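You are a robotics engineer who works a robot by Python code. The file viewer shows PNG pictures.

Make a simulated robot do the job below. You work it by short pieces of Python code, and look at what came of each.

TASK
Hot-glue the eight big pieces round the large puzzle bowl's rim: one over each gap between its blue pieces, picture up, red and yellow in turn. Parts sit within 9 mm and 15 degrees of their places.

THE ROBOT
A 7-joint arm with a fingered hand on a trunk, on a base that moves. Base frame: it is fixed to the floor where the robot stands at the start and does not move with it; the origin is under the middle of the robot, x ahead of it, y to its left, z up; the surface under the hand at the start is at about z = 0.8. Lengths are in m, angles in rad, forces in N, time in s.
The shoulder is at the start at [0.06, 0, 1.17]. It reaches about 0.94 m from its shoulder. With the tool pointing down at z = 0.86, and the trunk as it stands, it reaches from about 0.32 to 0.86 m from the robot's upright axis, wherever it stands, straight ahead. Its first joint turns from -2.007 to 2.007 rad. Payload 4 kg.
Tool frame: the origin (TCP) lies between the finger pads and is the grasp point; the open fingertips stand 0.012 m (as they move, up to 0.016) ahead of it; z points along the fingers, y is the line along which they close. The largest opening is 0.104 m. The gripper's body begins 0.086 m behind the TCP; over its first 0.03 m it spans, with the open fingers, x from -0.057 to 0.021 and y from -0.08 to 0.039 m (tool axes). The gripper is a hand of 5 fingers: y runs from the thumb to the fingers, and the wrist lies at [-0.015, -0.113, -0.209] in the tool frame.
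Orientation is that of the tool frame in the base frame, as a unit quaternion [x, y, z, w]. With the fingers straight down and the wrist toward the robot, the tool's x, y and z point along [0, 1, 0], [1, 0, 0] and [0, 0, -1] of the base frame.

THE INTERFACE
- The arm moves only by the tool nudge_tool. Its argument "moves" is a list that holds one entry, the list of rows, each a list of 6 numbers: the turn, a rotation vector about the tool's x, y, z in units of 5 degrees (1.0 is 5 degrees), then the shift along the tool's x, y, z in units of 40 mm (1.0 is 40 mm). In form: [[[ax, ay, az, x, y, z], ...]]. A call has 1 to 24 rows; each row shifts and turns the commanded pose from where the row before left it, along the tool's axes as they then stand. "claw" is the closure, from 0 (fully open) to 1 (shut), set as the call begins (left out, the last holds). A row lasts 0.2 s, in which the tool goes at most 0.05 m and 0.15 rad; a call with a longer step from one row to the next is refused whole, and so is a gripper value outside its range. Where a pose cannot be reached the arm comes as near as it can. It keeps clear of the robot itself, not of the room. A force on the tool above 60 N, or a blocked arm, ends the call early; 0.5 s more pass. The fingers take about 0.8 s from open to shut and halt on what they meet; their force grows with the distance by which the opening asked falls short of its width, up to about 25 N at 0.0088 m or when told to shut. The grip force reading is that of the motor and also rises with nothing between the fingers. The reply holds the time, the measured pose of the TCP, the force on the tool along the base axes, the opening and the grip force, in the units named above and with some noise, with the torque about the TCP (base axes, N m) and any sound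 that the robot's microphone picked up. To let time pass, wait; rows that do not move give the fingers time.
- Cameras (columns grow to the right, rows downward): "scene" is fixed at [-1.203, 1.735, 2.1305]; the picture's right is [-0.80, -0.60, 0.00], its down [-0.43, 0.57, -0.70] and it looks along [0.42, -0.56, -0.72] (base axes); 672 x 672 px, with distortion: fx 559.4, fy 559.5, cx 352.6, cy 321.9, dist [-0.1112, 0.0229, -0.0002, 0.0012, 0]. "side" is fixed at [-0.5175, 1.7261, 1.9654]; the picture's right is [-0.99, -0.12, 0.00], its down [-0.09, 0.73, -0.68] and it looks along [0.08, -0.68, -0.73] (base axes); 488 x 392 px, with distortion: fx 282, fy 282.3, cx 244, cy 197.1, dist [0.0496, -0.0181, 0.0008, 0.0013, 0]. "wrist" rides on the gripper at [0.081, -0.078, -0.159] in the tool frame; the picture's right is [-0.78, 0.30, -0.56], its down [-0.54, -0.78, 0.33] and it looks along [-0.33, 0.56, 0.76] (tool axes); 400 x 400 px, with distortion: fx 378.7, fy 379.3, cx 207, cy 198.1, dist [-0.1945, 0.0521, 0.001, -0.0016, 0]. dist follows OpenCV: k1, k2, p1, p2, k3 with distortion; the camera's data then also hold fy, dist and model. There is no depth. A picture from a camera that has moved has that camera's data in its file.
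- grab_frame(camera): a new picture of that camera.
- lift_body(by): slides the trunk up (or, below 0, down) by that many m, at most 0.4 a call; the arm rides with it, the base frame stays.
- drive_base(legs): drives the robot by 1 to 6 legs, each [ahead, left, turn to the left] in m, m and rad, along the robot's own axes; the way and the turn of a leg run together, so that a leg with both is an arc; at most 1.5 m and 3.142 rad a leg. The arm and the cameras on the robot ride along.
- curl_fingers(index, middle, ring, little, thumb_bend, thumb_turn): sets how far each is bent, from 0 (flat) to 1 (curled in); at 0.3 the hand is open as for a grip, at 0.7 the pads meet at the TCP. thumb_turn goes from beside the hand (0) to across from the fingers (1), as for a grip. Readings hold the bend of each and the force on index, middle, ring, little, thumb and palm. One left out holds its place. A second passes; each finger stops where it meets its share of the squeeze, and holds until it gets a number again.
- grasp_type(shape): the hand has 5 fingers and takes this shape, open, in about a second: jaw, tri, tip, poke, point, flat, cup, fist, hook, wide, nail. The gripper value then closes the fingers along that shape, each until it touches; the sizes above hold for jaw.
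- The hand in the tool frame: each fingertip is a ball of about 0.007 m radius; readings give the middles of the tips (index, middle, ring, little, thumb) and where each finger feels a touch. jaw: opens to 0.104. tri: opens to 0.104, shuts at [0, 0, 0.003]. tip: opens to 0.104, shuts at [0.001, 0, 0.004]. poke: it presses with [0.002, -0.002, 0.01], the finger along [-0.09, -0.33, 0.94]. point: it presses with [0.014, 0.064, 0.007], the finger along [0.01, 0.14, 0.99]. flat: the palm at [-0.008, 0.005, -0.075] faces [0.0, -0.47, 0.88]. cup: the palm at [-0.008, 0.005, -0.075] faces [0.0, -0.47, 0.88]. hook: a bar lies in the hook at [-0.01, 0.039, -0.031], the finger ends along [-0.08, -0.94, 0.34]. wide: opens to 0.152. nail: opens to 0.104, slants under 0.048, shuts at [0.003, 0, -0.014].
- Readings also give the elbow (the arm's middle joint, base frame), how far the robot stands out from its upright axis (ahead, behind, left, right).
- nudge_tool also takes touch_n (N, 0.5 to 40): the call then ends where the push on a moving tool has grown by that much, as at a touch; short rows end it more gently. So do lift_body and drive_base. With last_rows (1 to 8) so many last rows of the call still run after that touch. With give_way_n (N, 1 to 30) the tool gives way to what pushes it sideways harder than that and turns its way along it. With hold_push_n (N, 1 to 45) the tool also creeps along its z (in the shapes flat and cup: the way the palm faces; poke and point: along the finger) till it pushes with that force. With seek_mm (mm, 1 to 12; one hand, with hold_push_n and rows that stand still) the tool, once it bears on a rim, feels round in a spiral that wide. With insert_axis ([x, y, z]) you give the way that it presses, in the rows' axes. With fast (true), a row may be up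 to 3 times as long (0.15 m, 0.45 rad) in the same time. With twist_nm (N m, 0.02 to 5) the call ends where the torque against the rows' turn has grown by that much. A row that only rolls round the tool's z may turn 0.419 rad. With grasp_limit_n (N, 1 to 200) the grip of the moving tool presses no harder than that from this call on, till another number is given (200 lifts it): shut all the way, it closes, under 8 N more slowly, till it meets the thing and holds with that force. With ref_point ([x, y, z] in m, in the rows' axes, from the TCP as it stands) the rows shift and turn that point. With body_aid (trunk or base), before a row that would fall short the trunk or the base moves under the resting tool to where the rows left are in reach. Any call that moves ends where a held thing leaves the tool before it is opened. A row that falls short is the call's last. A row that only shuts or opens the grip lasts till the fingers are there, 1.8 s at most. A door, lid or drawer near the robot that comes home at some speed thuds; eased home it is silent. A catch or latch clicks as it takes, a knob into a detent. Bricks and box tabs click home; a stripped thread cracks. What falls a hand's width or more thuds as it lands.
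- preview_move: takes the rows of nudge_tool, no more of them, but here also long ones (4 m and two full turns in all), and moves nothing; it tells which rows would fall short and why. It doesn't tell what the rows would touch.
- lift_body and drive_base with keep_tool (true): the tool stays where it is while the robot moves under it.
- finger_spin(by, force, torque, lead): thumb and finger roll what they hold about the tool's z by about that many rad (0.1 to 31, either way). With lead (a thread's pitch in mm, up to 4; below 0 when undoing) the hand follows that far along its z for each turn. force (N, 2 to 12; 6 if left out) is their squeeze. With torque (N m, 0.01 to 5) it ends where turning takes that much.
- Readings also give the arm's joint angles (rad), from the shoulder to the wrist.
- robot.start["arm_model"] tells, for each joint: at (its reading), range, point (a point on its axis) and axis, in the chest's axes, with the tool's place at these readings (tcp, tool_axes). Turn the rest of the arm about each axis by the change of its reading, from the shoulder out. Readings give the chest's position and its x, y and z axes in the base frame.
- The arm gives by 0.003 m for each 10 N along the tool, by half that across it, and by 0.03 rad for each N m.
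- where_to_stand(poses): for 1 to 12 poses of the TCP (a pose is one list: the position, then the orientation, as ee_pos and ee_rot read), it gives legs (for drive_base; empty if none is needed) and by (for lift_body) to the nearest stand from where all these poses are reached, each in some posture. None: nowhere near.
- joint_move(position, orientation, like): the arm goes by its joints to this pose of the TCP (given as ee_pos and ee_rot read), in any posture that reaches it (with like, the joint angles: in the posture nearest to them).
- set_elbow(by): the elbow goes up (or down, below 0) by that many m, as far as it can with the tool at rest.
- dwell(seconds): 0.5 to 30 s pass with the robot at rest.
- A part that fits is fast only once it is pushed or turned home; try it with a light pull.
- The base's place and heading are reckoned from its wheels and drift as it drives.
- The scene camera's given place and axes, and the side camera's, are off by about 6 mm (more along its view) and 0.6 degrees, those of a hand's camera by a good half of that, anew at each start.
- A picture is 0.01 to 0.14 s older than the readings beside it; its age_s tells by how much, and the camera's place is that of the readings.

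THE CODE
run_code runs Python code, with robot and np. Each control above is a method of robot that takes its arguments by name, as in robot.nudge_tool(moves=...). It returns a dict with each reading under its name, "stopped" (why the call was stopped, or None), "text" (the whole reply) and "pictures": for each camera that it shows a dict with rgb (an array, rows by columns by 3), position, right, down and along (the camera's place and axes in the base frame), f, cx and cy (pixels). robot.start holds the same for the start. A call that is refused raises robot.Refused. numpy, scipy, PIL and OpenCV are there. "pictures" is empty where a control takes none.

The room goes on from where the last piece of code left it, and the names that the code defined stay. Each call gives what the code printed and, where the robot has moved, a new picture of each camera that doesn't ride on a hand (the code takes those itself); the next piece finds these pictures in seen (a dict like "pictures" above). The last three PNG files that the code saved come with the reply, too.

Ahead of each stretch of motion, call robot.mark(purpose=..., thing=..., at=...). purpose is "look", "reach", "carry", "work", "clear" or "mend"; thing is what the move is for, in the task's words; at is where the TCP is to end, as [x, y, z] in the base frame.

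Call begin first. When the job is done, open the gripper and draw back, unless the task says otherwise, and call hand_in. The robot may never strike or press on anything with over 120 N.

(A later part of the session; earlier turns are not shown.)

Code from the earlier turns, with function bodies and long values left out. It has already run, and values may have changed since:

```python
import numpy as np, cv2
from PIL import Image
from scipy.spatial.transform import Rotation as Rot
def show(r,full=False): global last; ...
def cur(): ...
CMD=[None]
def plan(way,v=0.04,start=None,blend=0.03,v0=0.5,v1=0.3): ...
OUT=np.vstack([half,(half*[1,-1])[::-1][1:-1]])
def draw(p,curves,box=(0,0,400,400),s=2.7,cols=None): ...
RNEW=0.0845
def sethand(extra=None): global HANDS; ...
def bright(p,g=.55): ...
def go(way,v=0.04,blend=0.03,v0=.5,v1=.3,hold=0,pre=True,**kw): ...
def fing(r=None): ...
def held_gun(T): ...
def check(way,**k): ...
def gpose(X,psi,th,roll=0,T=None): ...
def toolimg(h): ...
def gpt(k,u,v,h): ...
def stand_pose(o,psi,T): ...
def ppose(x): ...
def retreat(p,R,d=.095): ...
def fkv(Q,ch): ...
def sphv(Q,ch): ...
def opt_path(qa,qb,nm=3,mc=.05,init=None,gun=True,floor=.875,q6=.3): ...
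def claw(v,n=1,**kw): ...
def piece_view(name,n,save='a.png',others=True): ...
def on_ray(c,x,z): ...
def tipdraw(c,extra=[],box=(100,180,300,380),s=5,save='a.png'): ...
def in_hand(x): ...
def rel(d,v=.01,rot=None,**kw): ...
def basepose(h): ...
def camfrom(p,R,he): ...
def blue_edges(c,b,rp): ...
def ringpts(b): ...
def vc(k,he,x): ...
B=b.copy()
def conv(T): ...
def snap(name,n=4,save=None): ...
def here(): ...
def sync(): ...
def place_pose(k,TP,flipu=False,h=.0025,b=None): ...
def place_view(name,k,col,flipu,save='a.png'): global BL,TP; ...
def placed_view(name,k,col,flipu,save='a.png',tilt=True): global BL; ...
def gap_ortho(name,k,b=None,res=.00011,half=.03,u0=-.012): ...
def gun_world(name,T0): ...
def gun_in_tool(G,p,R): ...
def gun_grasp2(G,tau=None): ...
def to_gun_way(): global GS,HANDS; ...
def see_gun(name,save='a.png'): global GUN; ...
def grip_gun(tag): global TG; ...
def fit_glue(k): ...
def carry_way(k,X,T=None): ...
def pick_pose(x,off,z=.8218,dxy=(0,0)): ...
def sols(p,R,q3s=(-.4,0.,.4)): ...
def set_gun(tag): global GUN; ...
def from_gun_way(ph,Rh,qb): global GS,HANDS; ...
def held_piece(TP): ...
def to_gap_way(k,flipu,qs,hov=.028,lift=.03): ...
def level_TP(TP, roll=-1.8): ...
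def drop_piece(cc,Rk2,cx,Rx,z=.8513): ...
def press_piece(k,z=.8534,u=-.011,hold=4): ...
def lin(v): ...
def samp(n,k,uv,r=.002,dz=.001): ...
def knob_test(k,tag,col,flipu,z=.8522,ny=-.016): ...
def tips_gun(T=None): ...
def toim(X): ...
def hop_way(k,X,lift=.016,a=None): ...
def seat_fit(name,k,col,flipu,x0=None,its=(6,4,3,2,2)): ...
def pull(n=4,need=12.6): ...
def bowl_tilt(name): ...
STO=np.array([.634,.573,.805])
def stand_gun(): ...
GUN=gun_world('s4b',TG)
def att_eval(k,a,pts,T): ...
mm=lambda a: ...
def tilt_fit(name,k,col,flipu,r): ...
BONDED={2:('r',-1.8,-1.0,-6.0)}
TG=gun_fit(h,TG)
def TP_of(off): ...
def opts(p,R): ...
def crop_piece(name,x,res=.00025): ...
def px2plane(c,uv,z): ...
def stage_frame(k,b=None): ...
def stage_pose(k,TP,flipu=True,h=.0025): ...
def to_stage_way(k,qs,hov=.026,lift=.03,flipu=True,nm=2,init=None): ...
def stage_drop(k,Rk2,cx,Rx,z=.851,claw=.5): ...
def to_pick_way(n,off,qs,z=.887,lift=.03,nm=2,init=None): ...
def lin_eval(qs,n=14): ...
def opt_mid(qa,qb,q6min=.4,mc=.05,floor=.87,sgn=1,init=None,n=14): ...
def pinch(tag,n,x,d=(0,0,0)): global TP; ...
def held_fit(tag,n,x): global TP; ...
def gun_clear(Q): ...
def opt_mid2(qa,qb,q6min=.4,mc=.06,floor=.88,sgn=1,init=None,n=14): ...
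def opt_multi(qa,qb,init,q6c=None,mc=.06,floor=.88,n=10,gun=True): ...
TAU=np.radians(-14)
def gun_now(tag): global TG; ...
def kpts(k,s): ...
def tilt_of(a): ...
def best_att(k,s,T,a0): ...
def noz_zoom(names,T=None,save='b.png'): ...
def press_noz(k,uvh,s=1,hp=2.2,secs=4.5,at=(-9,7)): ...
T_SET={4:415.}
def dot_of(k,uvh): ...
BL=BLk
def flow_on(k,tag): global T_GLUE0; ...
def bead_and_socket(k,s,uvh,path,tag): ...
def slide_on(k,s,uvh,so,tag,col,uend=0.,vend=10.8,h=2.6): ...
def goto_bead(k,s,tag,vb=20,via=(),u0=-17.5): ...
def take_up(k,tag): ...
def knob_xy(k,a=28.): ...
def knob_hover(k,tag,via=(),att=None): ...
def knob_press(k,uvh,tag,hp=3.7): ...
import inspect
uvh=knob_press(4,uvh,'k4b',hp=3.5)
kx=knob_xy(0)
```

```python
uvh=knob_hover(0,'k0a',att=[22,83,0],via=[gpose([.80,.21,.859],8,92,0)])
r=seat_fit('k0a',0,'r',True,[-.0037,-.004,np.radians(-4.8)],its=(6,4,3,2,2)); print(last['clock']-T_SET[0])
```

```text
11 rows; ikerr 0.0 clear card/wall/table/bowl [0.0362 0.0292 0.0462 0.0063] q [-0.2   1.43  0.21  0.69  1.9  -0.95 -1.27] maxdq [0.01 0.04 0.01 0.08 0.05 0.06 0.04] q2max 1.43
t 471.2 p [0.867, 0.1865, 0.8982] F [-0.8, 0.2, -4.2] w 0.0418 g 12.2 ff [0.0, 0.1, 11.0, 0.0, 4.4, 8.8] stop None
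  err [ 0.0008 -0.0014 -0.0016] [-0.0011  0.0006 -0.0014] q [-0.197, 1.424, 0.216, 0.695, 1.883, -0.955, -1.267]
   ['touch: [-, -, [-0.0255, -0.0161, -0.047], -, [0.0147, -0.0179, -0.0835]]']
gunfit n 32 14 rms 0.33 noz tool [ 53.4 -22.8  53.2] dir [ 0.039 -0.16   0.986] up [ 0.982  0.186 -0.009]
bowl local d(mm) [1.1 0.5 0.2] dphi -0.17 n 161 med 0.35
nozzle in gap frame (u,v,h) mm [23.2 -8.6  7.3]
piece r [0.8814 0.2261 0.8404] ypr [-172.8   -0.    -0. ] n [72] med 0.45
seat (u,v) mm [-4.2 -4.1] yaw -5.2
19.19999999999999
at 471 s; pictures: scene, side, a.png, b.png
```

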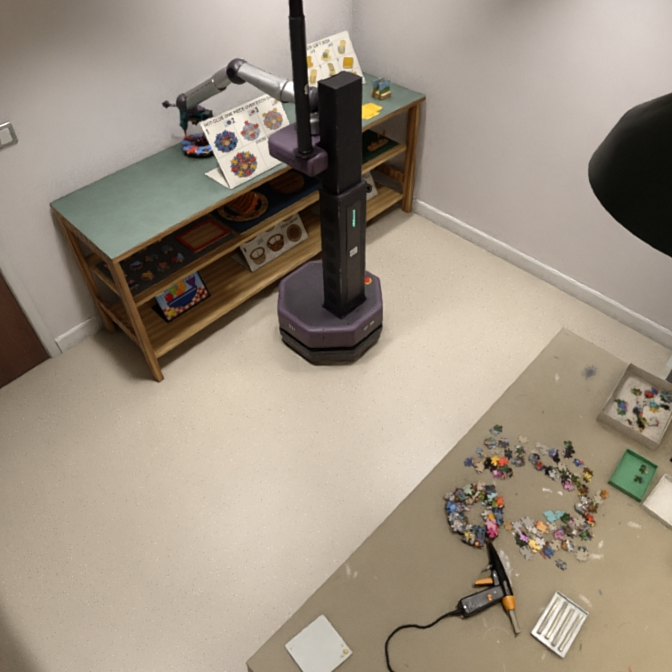

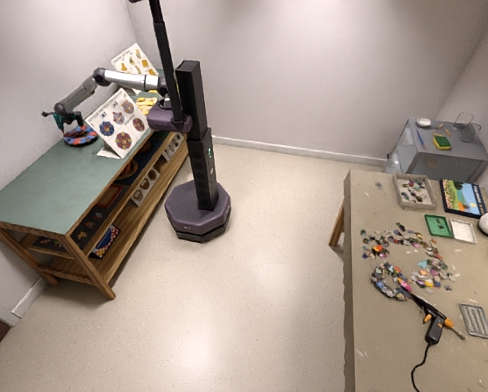

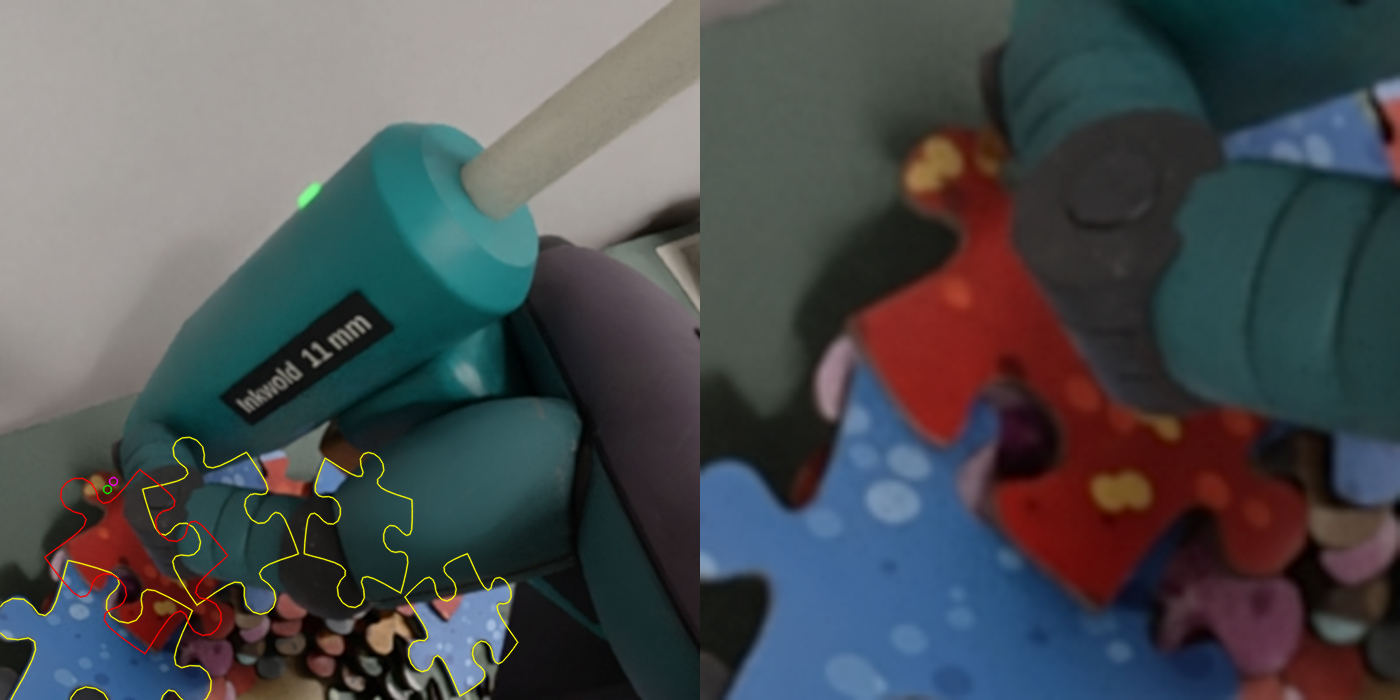

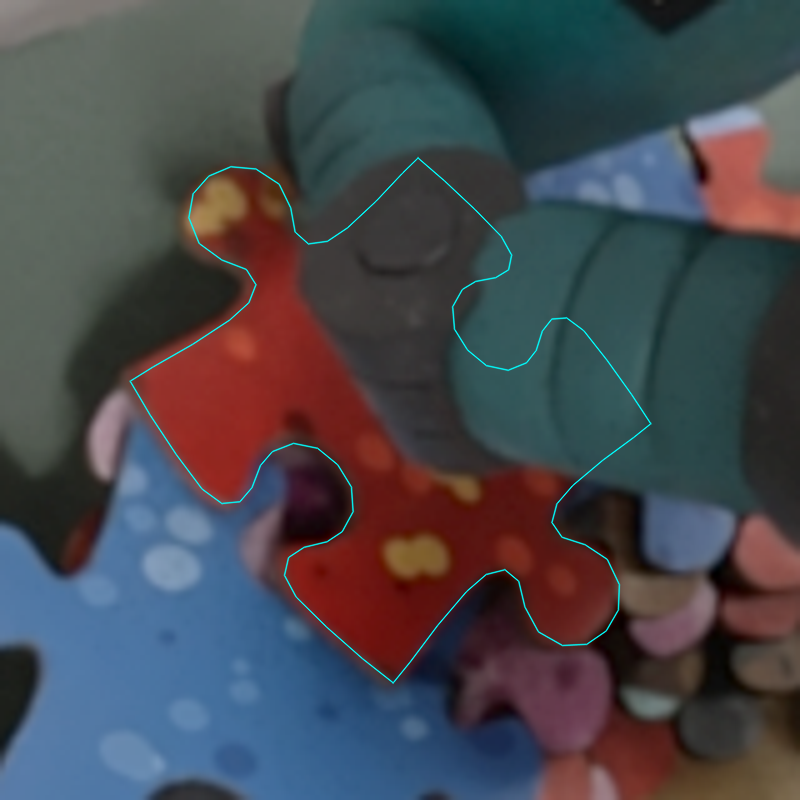

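```python
BONDED[0]=('r',-4.1,-4.1,-5.1)
uvh=knob_press(0,uvh,'k0b',hp=3.7)
```

```text
t 472.8 p [0.8664, 0.1893, 0.8946] F [-0.3, -0.6, -1.1] w 0.0418 g 12.1 ff [0.0, 0.1, 10.7, 0.0, 4.6, 9.9] stop None
  err [-0.0006  0.0004  0.0002] [ 0.0054  0.0021 -0.0018] q [-0.201, 1.438, 0.222, 0.677, 1.885, -0.96, -1.274]
   ['touch: [-, -, [-0.0242, -0.0161, -0.0468], -, [0.0139, -0.0186, -0.0847]]']
gunfit n 32 14 rms 0.30 noz tool [ 54.2 -22.4  52.9] dir [ 0.045 -0.157  0.987] up [ 0.983  0.184 -0.015]
bowl local d(mm) [1.4 0.4 0.8] dphi 0.32 n 150 med 0.40
nozzle in gap frame (u,v,h) mm [24.5 -6.4  3.7]
mean force [-0.51, -0.31, -1.74] -> push 1.9 N
piece r [0.8817 0.228  0.8432] ypr [-173.1   -1.3   -3.8] n [75] med 0.44
k0b [-3.9 -2.8  4.5] [-6.  -1.3 -3.8]
at 473 s; pictures: scene, side, a.png
```

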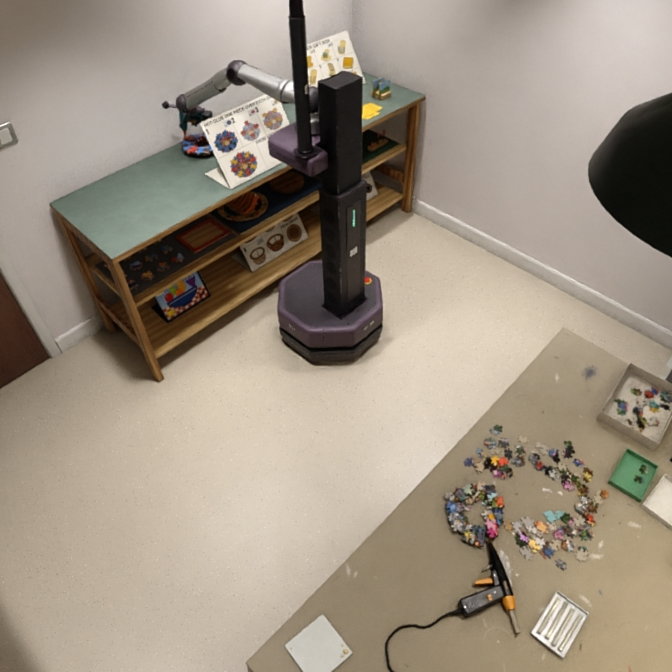

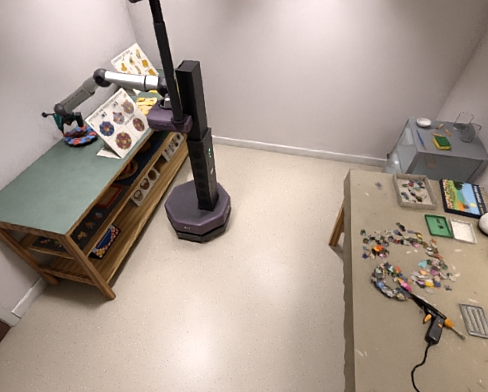

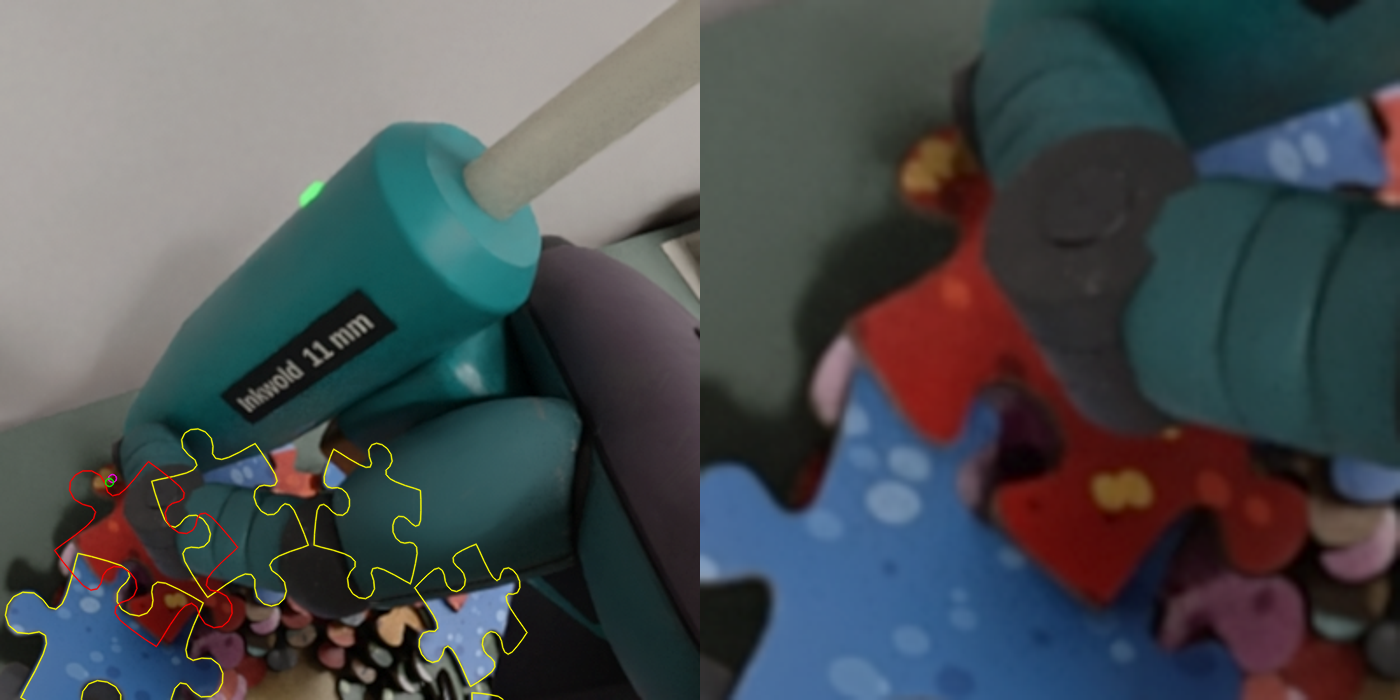

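```python
from scipy.spatial import cKDTree
from PIL import ImageDraw
def dense(O,step=.0004):
    O=np.vstack([O,O[:1]]); out=[]
    for a,b in zip(O[:-1],O[1:]):
        n=max(1,int(np.linalg.norm(b-a)/step)); out+= [a+(b-a)*i/n for i in range(n)]
    return np.array(out)
OD=dense(OUT)*1e3*B[6]
def R2(a): a=np.radians(a); return np.array([[np.cos(a),-np.sin(a)],[np.sin(a),np.cos(a)]])
def in_gap(k,j,u,v,y,O=OD,r=RNEW*1e3):   # outline of a piece at gap j (may be half-integer) in the frame of gap k, mm
    P=O@R2(y).T+[u+r,v]; return P@R2((j-k)*45).T-[RNEW*1e3,0]
def inside(P,poly):
    import cv2
    c=poly.astype(np.float32).reshape(-1,1,2); return np.array([cv2.pointPolygonTest(c,(float(x),float(y)),True) for x,y in P])
def room(k,u,v,y):
    P=in_gap(k,k,u,v,y,OD[::3]); P=P[P[:,0]<u+5]; o=[]
    for j in (k-1,k+1):
        b=BONDED[j%8]; Q=in_gap(k,j,*b[1:],O=OUT*1e3*B[6]); o.append(-inside(P[np.sign(P[:,1]-v)==j-k],Q).max())
    return np.array(o)
for k in (1,3,5,7):
    print('gap',k,'nominal',room(k,0,0,0).round(1))
    for u in (0,2,4):
        print('  u',u,[(v,room(k,u,v,0).min().round(1).item()) for v in (-9,-7,-5,-3,3,5,7,9)])
def rim_map(k,poses=(),dots=(),sc=5.5,half=64):
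    im=Image.new('RGB',(int(2*half*sc),)*2,'white'); d=ImageDraw.Draw(im); f=lambda P:[((half-y)*sc,(half-x)*sc) for x,y in np.atleast_2d(P)]
    for j in (k-1.5,k-.5,k+.5,k+1.5): d.polygon(f(in_gap(k,j,0,0,0,r=B[3]*1e3)),fill=(150,180,255),outline='blue')
    for j in (k-1,k+1): d.polygon(f(in_gap(k,j,*BONDED[j%8][1:])),fill=(255,150,150),outline='red')
    for x,y in dots: (a,b),=f([x,y]); d.ellipse([a-4.5*sc,b-4.5*sc,a+4.5*sc,b+4.5*sc],fill=(220,220,220),outline='black')
    for p,c in zip(poses,['orange','green','purple']): d.line(f(np.vstack([in_gap(k,k,*p),in_gap(k,k,*p)[:1]])),fill=c,width=2)
    return np.array(im)
Image.fromarray(np.vstack([np.hstack([rim_map(k,[(0,0,0)],sc=4.5) for k in ks]) for ks in ((1,3),(5,7))])).save('a.png')
```

```text
gap 1 nominal [9.3 8. ]
  u 0 [(-9, 2.5), (-7, 4.0), (-5, 5.5), (-3, 7.0), (3, 5.4), (5, 3.7), (7, 2.0), (9, 0.4)]
  u 2 [(-9, 3.9), (-7, 5.3), (-5, 6.8), (-3, 8.3), (3, 6.5), (5, 4.8), (7, 3.1), (9, 1.5)]
  u 4 [(-9, 5.3), (-7, 6.7), (-5, 8.2), (-3, 9.6), (3, 7.6), (5, 5.9), (7, 4.2), (9, 2.6)]
gap 3 nominal [6.8 8.9]
  u 0 [(-9, -0.7), (-7, 0.8), (-5, 2.3), (-3, 4.0), (3, 6.0), (5, 4.2), (7, 2.6), (9, 1.0)]
  u 2 [(-9, 0.6), (-7, 2.1), (-5, 3.6), (-3, 5.1), (3, 7.0), (5, 5.4), (7, 3.8), (9, 2.2)]
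  u 4 [(-9, 2.0), (-7, 3.5), (-5, 5.0), (-3, 6.5), (3, 8.2), (5, 6.6), (7, 5.0), (9, 3.4)]
gap 5 nominal [7.7 8.4]
  u 0 [(-9, -0.2), (-7, 1.5), (-5, 3.2), (-3, 4.9), (3, 5.5), (5, 3.8), (7, 2.1), (9, 0.5)]
  u 2 [(-9, 1.0), (-7, 2.6), (-5, 4.3), (-3, 6.0), (3, 6.6), (5, 4.9), (7, 3.3), (9, 1.7)]
  u 4 [(-9, 2.1), (-7, 3.7), (-5, 5.4), (-3, 7.1), (3, 7.7), (5, 6.1), (7, 4.5), (9, 2.9)]
gap 7 nominal [8.2 4.2]
  u 0 [(-9, 0.3), (-7, 2.0), (-5, 3.6), (-3, 5.4), (3, 1.7), (5, 0.0), (7, -1.6), (9, -3.3)]
  u 2 [(-9, 1.4), (-7, 3.1), (-5, 4.8), (-3, 6.4), (3, 2.8), (5, 1.1), (7, -0.5), (9, -2.1)]
  u 4 [(-9, 2.6), (-7, 4.2), (-5, 5.9), (-3, 7.5), (3, 3.9), (5, 2.3), (7, 0.7), (9, -0.9)]
at 473 s; pictures: a.png
```

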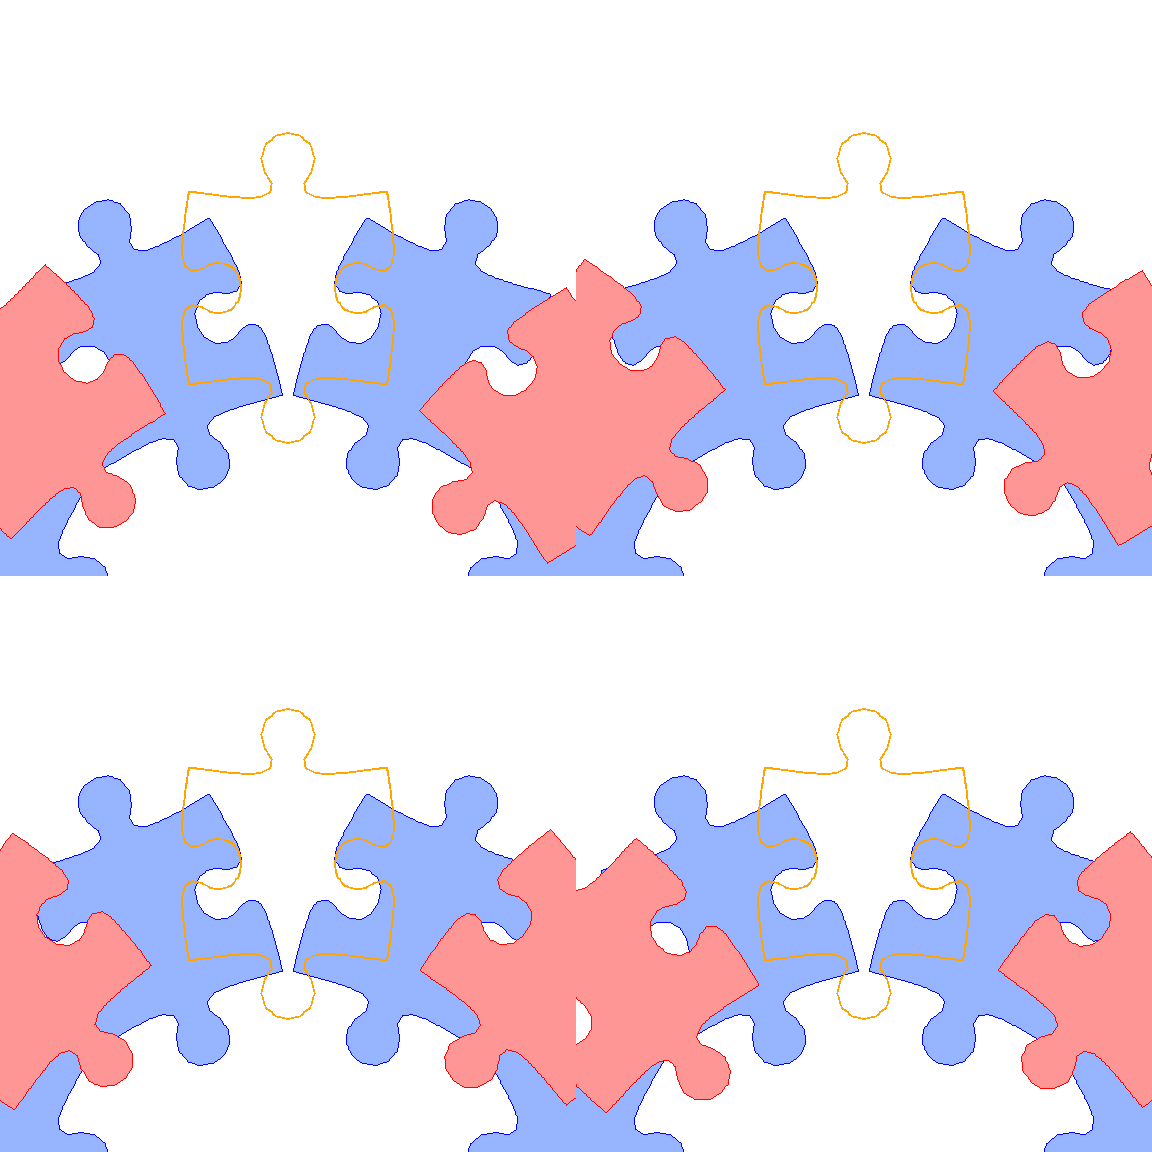

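```python
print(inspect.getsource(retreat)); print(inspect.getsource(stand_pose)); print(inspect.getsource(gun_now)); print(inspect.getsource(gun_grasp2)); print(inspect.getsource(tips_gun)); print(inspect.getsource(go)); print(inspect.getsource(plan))
sync(); sethand(held_gun(TG)); tips_gun()
for ps_ in (24,28,32,36):
    STPSI=np.radians(ps_)
    p,R=CMD[0]
    way=[(p+[-0.004,0.004,.03],R),gpose([.835,.38,.96],28,76,0,TG),gpose([.80,.54,1.0],34,48,0,TG),gpose([.745,.64,.99],ps_+2,12,0,TG),stand_pose(STO+[0,0,.012],STPSI,TG)]
    print(ps_); _=check(way,blend=.04,v=.045)
```

```text
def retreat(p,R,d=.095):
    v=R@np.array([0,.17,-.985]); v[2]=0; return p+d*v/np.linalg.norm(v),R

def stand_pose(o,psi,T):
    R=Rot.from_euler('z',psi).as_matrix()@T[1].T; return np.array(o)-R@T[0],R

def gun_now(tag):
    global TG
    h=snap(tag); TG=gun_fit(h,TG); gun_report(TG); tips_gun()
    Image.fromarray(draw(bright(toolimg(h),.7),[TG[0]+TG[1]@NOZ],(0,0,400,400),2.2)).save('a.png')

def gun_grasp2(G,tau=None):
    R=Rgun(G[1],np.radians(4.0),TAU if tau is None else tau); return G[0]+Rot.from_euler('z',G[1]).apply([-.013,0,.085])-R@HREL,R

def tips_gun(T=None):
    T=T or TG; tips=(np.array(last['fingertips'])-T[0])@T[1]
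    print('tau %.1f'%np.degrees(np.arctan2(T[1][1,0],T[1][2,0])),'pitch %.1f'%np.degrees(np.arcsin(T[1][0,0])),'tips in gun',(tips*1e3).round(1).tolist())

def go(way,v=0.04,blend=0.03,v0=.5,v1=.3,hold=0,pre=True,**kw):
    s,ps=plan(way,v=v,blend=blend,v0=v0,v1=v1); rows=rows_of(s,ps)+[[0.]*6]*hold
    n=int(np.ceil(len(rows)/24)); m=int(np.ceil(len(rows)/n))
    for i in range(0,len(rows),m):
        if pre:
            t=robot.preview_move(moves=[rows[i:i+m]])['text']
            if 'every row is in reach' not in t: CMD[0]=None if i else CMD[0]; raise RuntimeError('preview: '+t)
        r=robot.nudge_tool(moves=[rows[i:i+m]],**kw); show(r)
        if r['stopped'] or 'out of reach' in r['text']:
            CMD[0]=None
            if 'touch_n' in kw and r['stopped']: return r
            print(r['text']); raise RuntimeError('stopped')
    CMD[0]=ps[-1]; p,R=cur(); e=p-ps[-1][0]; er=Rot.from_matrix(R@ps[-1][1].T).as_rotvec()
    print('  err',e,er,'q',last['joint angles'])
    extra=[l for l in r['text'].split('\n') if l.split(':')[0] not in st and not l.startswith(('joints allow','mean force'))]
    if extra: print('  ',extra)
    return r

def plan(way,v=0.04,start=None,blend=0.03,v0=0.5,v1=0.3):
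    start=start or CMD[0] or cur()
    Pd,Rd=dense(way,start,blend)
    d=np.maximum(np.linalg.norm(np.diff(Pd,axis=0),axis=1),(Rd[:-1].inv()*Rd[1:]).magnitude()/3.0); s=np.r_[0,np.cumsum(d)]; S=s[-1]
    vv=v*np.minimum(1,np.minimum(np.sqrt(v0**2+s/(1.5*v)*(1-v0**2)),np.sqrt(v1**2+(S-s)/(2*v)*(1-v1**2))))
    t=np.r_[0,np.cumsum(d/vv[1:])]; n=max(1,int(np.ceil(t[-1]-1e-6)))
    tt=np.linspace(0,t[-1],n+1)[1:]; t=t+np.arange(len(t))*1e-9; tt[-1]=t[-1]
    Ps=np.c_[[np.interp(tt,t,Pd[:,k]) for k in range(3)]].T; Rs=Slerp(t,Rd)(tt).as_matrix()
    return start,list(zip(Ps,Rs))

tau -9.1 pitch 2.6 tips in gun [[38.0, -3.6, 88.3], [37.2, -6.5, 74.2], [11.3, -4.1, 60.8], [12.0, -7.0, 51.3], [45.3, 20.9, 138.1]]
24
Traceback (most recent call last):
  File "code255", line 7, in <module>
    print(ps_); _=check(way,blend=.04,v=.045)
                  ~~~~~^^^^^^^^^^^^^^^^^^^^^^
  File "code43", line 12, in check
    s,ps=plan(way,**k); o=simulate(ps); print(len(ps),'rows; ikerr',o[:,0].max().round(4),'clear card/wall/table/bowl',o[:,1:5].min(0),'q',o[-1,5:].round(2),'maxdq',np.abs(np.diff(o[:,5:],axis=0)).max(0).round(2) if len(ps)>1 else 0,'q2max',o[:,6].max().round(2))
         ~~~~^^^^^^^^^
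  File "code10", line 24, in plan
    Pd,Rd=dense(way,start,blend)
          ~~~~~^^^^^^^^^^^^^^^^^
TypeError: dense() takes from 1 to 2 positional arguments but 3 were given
at 473 s; pictures: none, as the robot has not moved
```

```python
import linecache,ast
dense2d=dense
def defs_of(name):
    out=[]
    for i in range(0,260):
        src=''.join(linecache.getlines('code%d'%i))
        if not src: continue
        try: t=ast.parse(src)
        except Exception: continue
        for n in t.body:
            if isinstance(n,ast.FunctionDef) and n.name==name: out.append((i,ast.get_source_segment(src,n)))
            if isinstance(n,ast.Assign) and any(isinstance(x,ast.Name) and x.id==name for x in n.targets): out.append((i,ast.get_source_segment(src,n)))
    return out
for nm in ['dense','OD','R2','in_gap','inside','room','rim_map','cKDTree']:
    print(nm,[(i,s[:60]) for i,s in defs_of(nm)])
print(defs_of('dense')[0][1])
```

```text
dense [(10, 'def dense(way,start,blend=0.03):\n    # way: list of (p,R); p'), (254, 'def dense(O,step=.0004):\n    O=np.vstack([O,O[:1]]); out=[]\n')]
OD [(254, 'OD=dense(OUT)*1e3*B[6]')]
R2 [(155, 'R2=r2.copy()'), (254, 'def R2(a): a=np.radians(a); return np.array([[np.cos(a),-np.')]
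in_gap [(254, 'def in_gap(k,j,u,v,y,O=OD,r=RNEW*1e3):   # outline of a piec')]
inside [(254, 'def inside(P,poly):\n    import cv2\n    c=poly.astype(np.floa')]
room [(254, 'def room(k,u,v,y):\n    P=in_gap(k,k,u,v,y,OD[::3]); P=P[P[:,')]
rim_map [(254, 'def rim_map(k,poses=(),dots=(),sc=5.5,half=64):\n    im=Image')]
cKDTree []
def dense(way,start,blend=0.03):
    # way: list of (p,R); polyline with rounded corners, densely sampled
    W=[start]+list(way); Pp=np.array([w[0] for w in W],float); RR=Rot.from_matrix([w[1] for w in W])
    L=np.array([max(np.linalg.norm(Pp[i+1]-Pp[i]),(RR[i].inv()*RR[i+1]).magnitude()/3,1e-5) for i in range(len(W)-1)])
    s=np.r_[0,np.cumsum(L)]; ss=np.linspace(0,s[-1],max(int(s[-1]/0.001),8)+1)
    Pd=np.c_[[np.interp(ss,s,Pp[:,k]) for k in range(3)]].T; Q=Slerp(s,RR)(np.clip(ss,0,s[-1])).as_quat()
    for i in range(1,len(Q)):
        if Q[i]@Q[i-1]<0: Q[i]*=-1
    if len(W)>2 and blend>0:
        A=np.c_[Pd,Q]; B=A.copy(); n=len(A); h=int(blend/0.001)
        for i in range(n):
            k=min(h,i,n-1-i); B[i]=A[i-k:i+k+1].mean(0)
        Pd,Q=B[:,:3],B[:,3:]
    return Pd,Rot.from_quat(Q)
at 473 s; pictures: none, as the robot has not moved
```

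```python
exec(defs_of('dense')[0][1])
sync(); sethand(held_gun(TG))
def back2(ps_):
    p,R=CMD[0]
    return [(p+[-0.004,0.004,.03],R),gpose([.835,.38,.96],28,76,0,TG),gpose([.80,.54,1.0],34,48,0,TG),gpose([.745,.64,.99],ps_+2,12,0,TG),stand_pose(STO+[0,0,.012],np.radians(ps_),TG)]
for ps_ in (24,28,32,36):
    print(ps_); _=check(back2(ps_),blend=.04,v=.045)
print(GUN,np.degrees(TAU))
```

```text
24
16 rows; ikerr 0.0001 clear card/wall/table/bowl [0.0549 0.0351 0.014  0.0269] q [-1.01  1.71  0.01  0.81  1.27 -1.49  0.83] maxdq [0.09 0.12 0.04 0.14 0.12 0.11 0.25] q2max 1.71
28
16 rows; ikerr 0.0001 clear card/wall/table/bowl [0.0549 0.035  0.014  0.0268] q [-1.    1.69  0.01  0.88  1.2  -1.47  0.88] maxdq [0.09 0.12 0.04 0.14 0.12 0.1  0.25] q2max 1.69
32
16 rows; ikerr 0.0001 clear card/wall/table/bowl [0.0549 0.035  0.014  0.0268] q [-0.99  1.67  0.01  0.94  1.12 -1.44  0.93] maxdq [0.09 0.12 0.04 0.14 0.12 0.1  0.25] q2max 1.67
36
16 rows; ikerr 0.0001 clear card/wall/table/bowl [0.0549 0.035  0.014  0.0268] q [-0.97  1.65  0.02  1.    1.03 -1.43  0.98] maxdq [0.09 0.12 0.04 0.14 0.13 0.1  0.25] q2max 1.65
(array([0.6381, 0.5702, 0.8055]), np.float64(0.6796562760760361)) -14.0
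at 473 s; pictures: none, as the robot has not moved
```

```python
STPSI=np.radians(30); way=back2(30)
robot.mark(purpose='carry',thing='glue gun back to its place',at=way[-1][0].round(3).tolist())
go(way,blend=.04,v=.045,v0=.3,v1=.2); sync()
gun_now('gs5'); p,R=cur(); Rg=R@TG[1]; print('gun origin',(p+R@TG[0]).round(4),'ypr',np.degrees(Rot.from_matrix(Rg).as_euler('ZYX')).round(1)); fing()
```

```text
t 476.9 p [0.6906, 0.5804, 0.9031] F [-0.4, 0.0, -3.6] w 0.0414 g 11.1 ff [0.0, 0.1, 9.5, 0.0, 4.2, 10.1] stop None
  err [-0.0021 -0.0002 -0.0009] [-0.0055  0.0003  0.0043] q [-0.991, 1.674, 0.016, 0.93, 1.15, -1.461, 0.913]
   ['touch: [-, -, [-0.0262, -0.0159, -0.0471], -, [0.0133, -0.0175, -0.0838]]']
gunfit n 32 14 rms 0.21 noz tool [ 51.4 -23.7  54.9] dir [ 0.026 -0.171  0.985] up [0.985 0.173 0.004]
tool: noz [ 51.4 -23.7  54.9] handle top/bot [ 13.2  -8.5 -67.7] [-45.9 -18.4 -70.9] trig [  2.4 -16.7 -32.3]
world: o [0.6321 0.5702 0.8155] ypr [30.8  1.4 -0.7] noz [0.7309 0.631  0.9481]
tau -9.9 pitch 1.5 tips in gun [[36.8, -2.9, 89.7], [36.3, -5.7, 75.6], [10.7, -2.9, 61.7], [11.6, -5.7, 52.2], [43.4, 21.1, 139.9]]
gun origin [0.6321 0.5702 0.8155] ypr [30.8  1.4 -0.7]
  t 476.9 bend [0.83, 0.82, 0.91, 0.88, 0.45, 0.61] ff [0.0, 0.1, 9.5, 0.0, 4.2, 10.1] F [-0.4, 0.0, -3.6] tq [0.0, -0.23, 0.0] 
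   tips [[0.0039, -0.0158, -0.0196], [-0.0105, -0.0154, -0.0197], [-0.0244, -0.0161, -0.0454], [-0.0342, -0.0152, -0.0441], [0.0576, -0.0315, -0.0171]] 
   touch: [-, -, [-0.0262, -0.0159, -0.0471], -, [0.0133, -0.0175, -0.0838]]
at 477 s; pictures: scene, side, a.png
```

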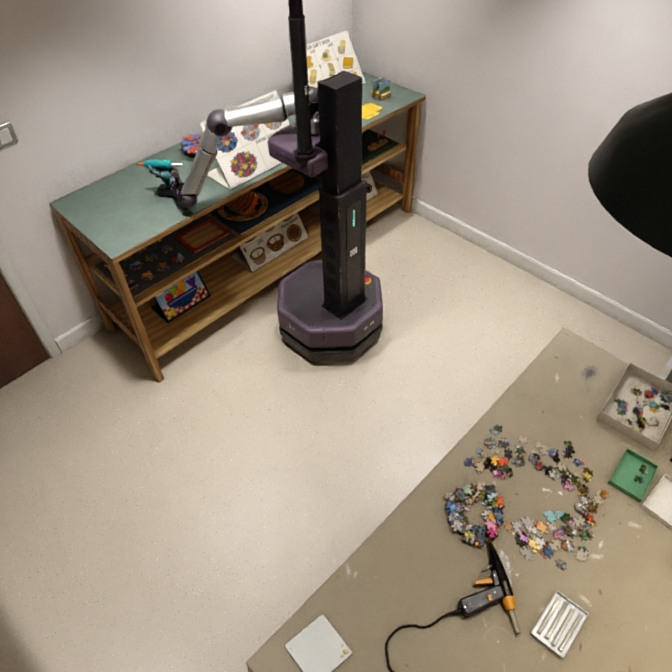

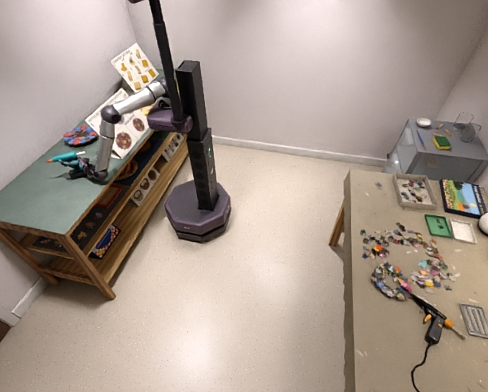

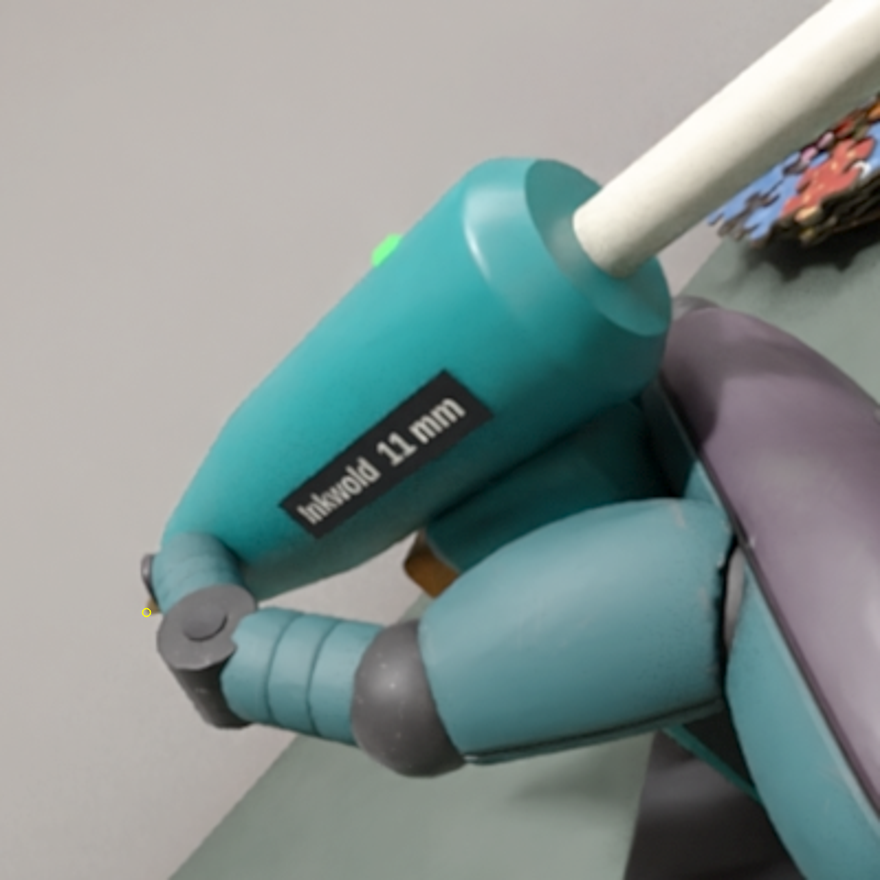

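```python
def set_gun2(tag):
    global GUN
    p,R=cur(); o=p+R@TG[0]
    go([stand_pose([o[0],o[1],.8050],STPSI,TG)],v=.008,v0=.8,v1=.35)
    for i in range(3):
        if last['contact_force'][2]>-2.3: break
        rel([0,0,-.001],v=.004,v0=1,v1=1)
    robot.mark(purpose='clear',thing='glue gun',at=cur()[0].round(3).tolist())
    show(robot.curl_fingers(index=.3,middle=.3,ring=.3,little=.3,thumb_bend=.26,thumb_turn=.62)); fing()
    h=snap(tag); GUN=gun_world(tag,TG)
    Image.fromarray(draw(bright(toolimg(h)),[],(0,0,400,400),1.8)).save('a.png')
set_gun2('gs6'); print(GUN[0],np.degrees(GUN[1]))
```

```text
t 478.0 p [0.6886, 0.5764, 0.8927] F [0.2, 0.3, -1.9] w 0.0414 g 11.7 ff [0.0, 0.0, 9.5, 0.1, 4.5, 9.7] stop None
  err [-0.0008 -0.0012 -0.001 ] [ 0.0033  0.0031 -0.0039] q [-0.99, 1.71, 0.023, 0.887, 1.159, -1.475, 0.929]
   ['touch: [-, -, [-0.0265, -0.0154, -0.0474], -, [0.0141, -0.0181, -0.0846]]']
t 479.5 p [0.6897, 0.5779, 0.8932] F [-1.0, -0.3, 0.1] w 0.0876 g 2.8 ff [0.0, 0.0, 0.1, 0.1, 2.8, 3.1] stop None
  t 479.5 bend [0.52, 0.47, 0.72, 0.69, 0.37, 0.58] ff [0.0, 0.0, 0.1, 0.1, 2.8, 3.1] F [-0.56, -0.26, -0.13] tq [-0.02, 0.0, -0.01] 
   tips [[0.0049, 0.0309, 0.003], [-0.0109, 0.034, 0.0077], [-0.0263, 0.0121, -0.0116], [-0.0391, 0.0175, -0.0197], [0.0638, -0.0514, -0.0162]] 
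   touch: [-, -, -, -, [0.0138, -0.0181, -0.084]]
gunfit n 32 15 rms 0.18 noz tool [ 53.3 -29.9  54.1] dir [ 0.039 -0.213  0.976] up [ 0.986  0.165 -0.003]
gun world [0.6323 0.571  0.8056] ypr [32.4  0.2 -0.2]
[0.6323 0.571  0.8056] 32.445906215578646
at 479 s; pictures: scene, side, a.png
```

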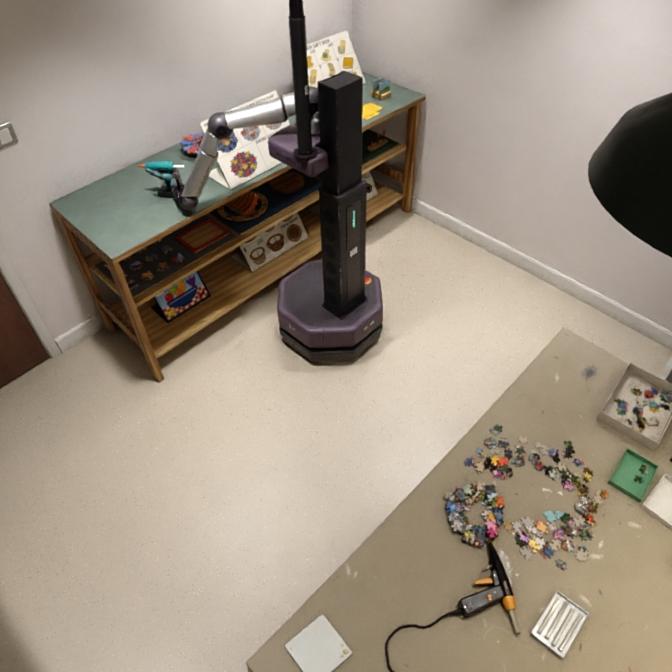

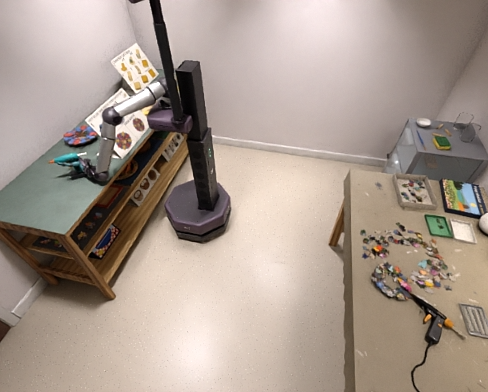

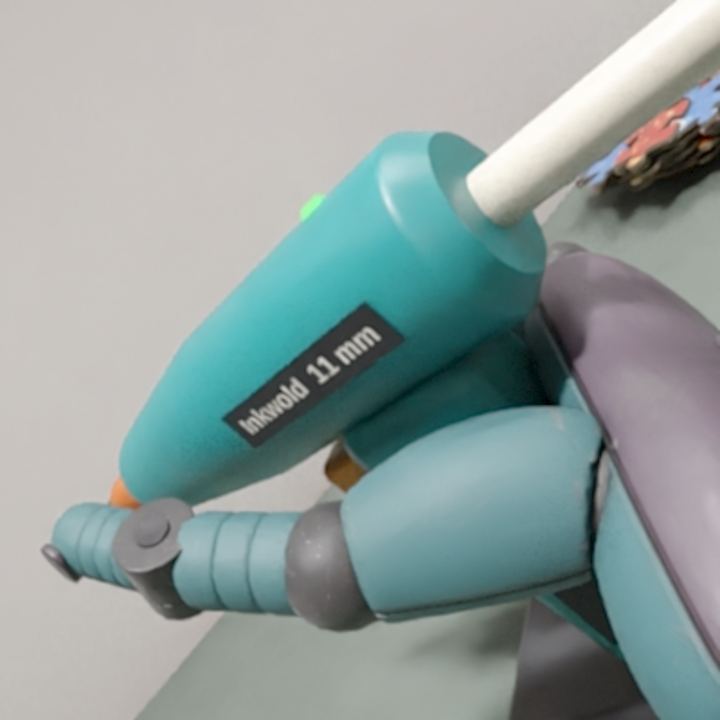

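```python
r=robot.grab_frame(camera='wrist'); print(r['text'])
h=snap('gs7'); GUN=gun_world('gs7',TG); Image.fromarray(draw(bright(toolimg(h)),[],(0,0,400,400),1.8)).save('a.png')
```

```text
taken
gunfit n 32 15 rms 0.19 noz tool [ 53.3 -29.7  54.1] dir [ 0.039 -0.212  0.976] up [ 0.986  0.164 -0.004]
gun world [0.6322 0.571  0.8056] ypr [32.4  0.2 -0.2]
at 479 s; pictures: a.png
```

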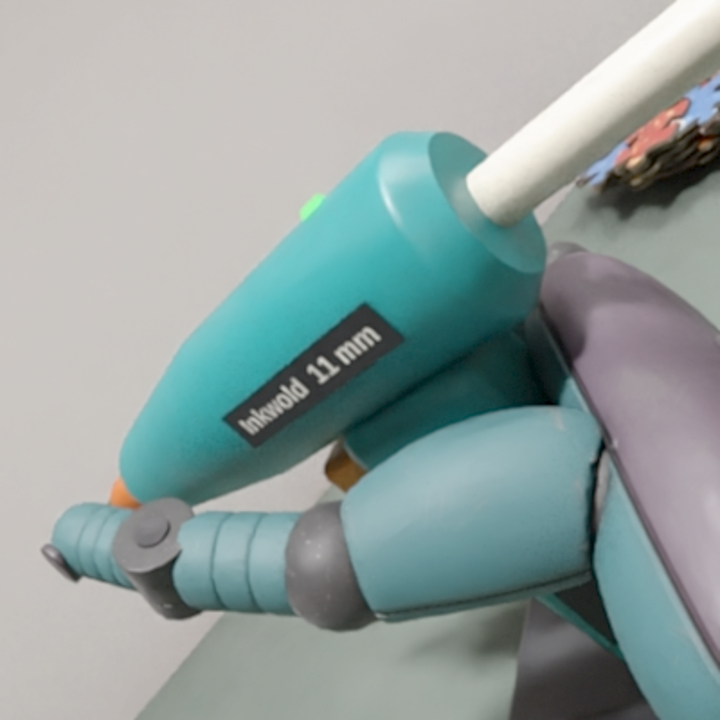

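```python
show(robot.nudge_tool(moves=[[[0.]*6]],claw=0.)); fing()
h=snap('gs8'); GUN=gun_world('gs8',TG); Image.fromarray(draw(bright(toolimg(h)),[],(0,0,400,400),1.8)).save('a.png')
```

```text
t 480.4 p [0.6895, 0.5783, 0.8927] F [-0.8, 0.0, 3.0] w 0.1006 g 0.1 ff [0.0, 0.0, 0.0, 0.0, 3.9, 3.7] stop None
  t 480.4 bend [0.31, 0.3, 0.3, 0.31, 0.24, 1.0] ff [0.0, 0.0, 0.0, 0.0, 3.9, 3.7] F [-1.73, -0.88, 2.11] tq [-0.04, 0.19, -0.03] 
   tips [[0.0055, 0.0587, 0.0016], [-0.0117, 0.0596, 0.0039], [-0.0276, 0.0599, -0.0003], [-0.0434, 0.0557, -0.019], [-0.0173, -0.0633, -0.0037]] 
   touch: [-, -, -, -, [0.0079, -0.0185, -0.0789]]
gunfit n 32 15 rms 0.18 noz tool [ 53.7 -29.6  54.7] dir [ 0.036 -0.218  0.975] up [0.986 0.169 0.001]
gun world [0.6334 0.5712 0.8049] ypr [32.7  0.2 -0.2]
at 480 s; pictures: scene, side, a.png
```

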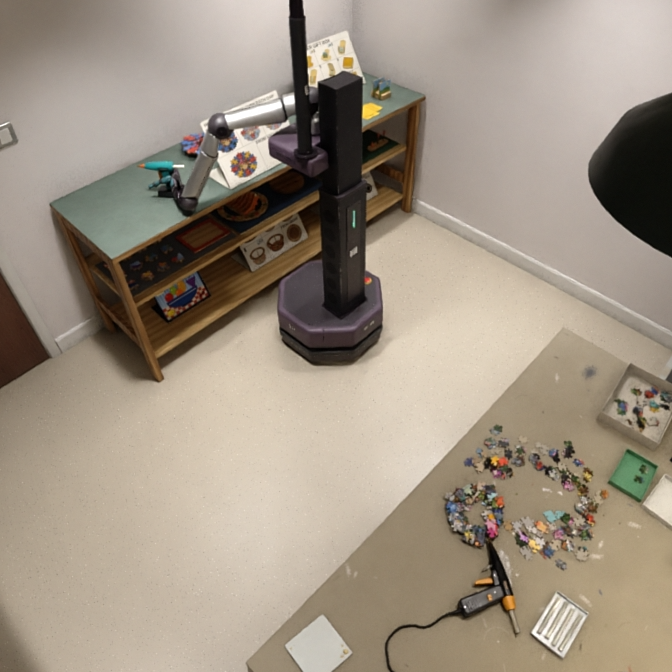

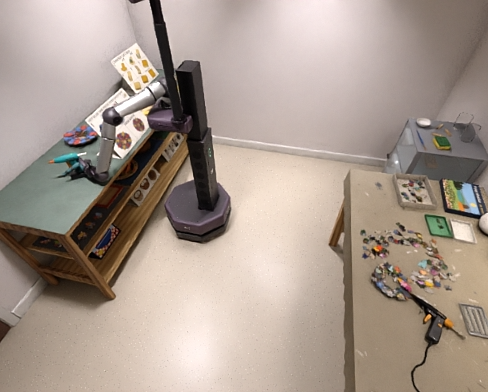

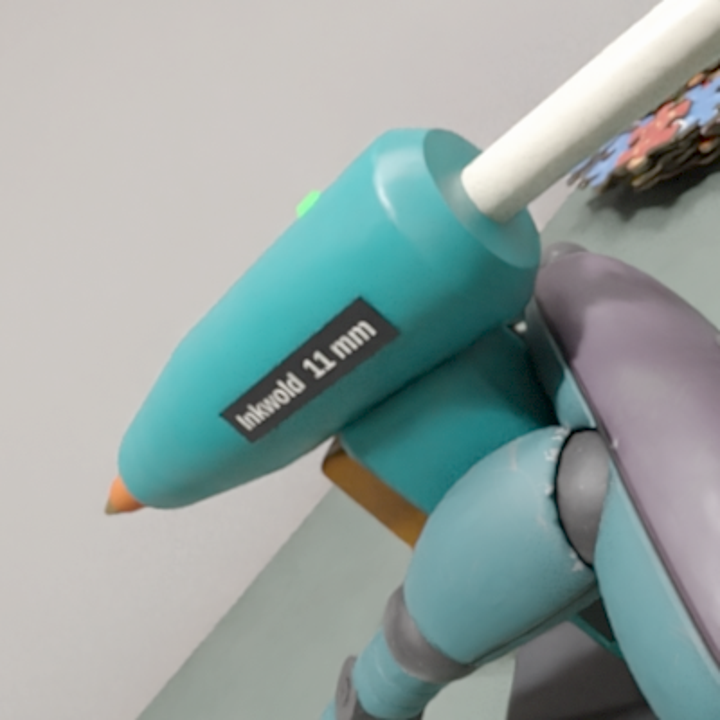

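```python
show(robot.curl_fingers(thumb_bend=.08)); fing()
h=snap('gs9'); GUN=gun_world('gs9',TG); Image.fromarray(draw(bright(toolimg(h)),[],(0,0,400,400),1.8)).save('a.png')
for n,k in (('y2',1),('y1',7),('y3',3),('y4',5)): pass
```

```text
t 481.6 p [0.6896, 0.5771, 0.8932] F [-1.9, 0.4, 2.5] w 0.1222 g 2.8 ff [0.1, 0.0, 0.0, 0.1, 2.7, 2.7] stop None
  t 481.6 bend [0.31, 0.3, 0.3, 0.31, 0.0, 1.0] ff [0.1, 0.0, 0.0, 0.1, 2.7, 2.7] F [-1.89, -0.21, 2.24] tq [-0.03, 0.17, 0.01] 
   tips [[0.0065, 0.0591, 0.0023], [-0.0117, 0.0596, 0.0039], [-0.0276, 0.0599, -0.0003], [-0.0434, 0.0557, -0.019], [-0.0244, -0.0743, -0.0119]] 
   touch: [-, -, -, -, [0.0074, -0.0186, -0.0789]]
gunfit n 32 15 rms 0.15 noz tool [ 54.  -29.5  54.9] dir [ 0.036 -0.217  0.976] up [0.985 0.172 0.002]
gun world [0.6334 0.5708 0.8053] ypr [32.6  0.2 -0.1]
at 482 s; pictures: scene, side, a.png
```

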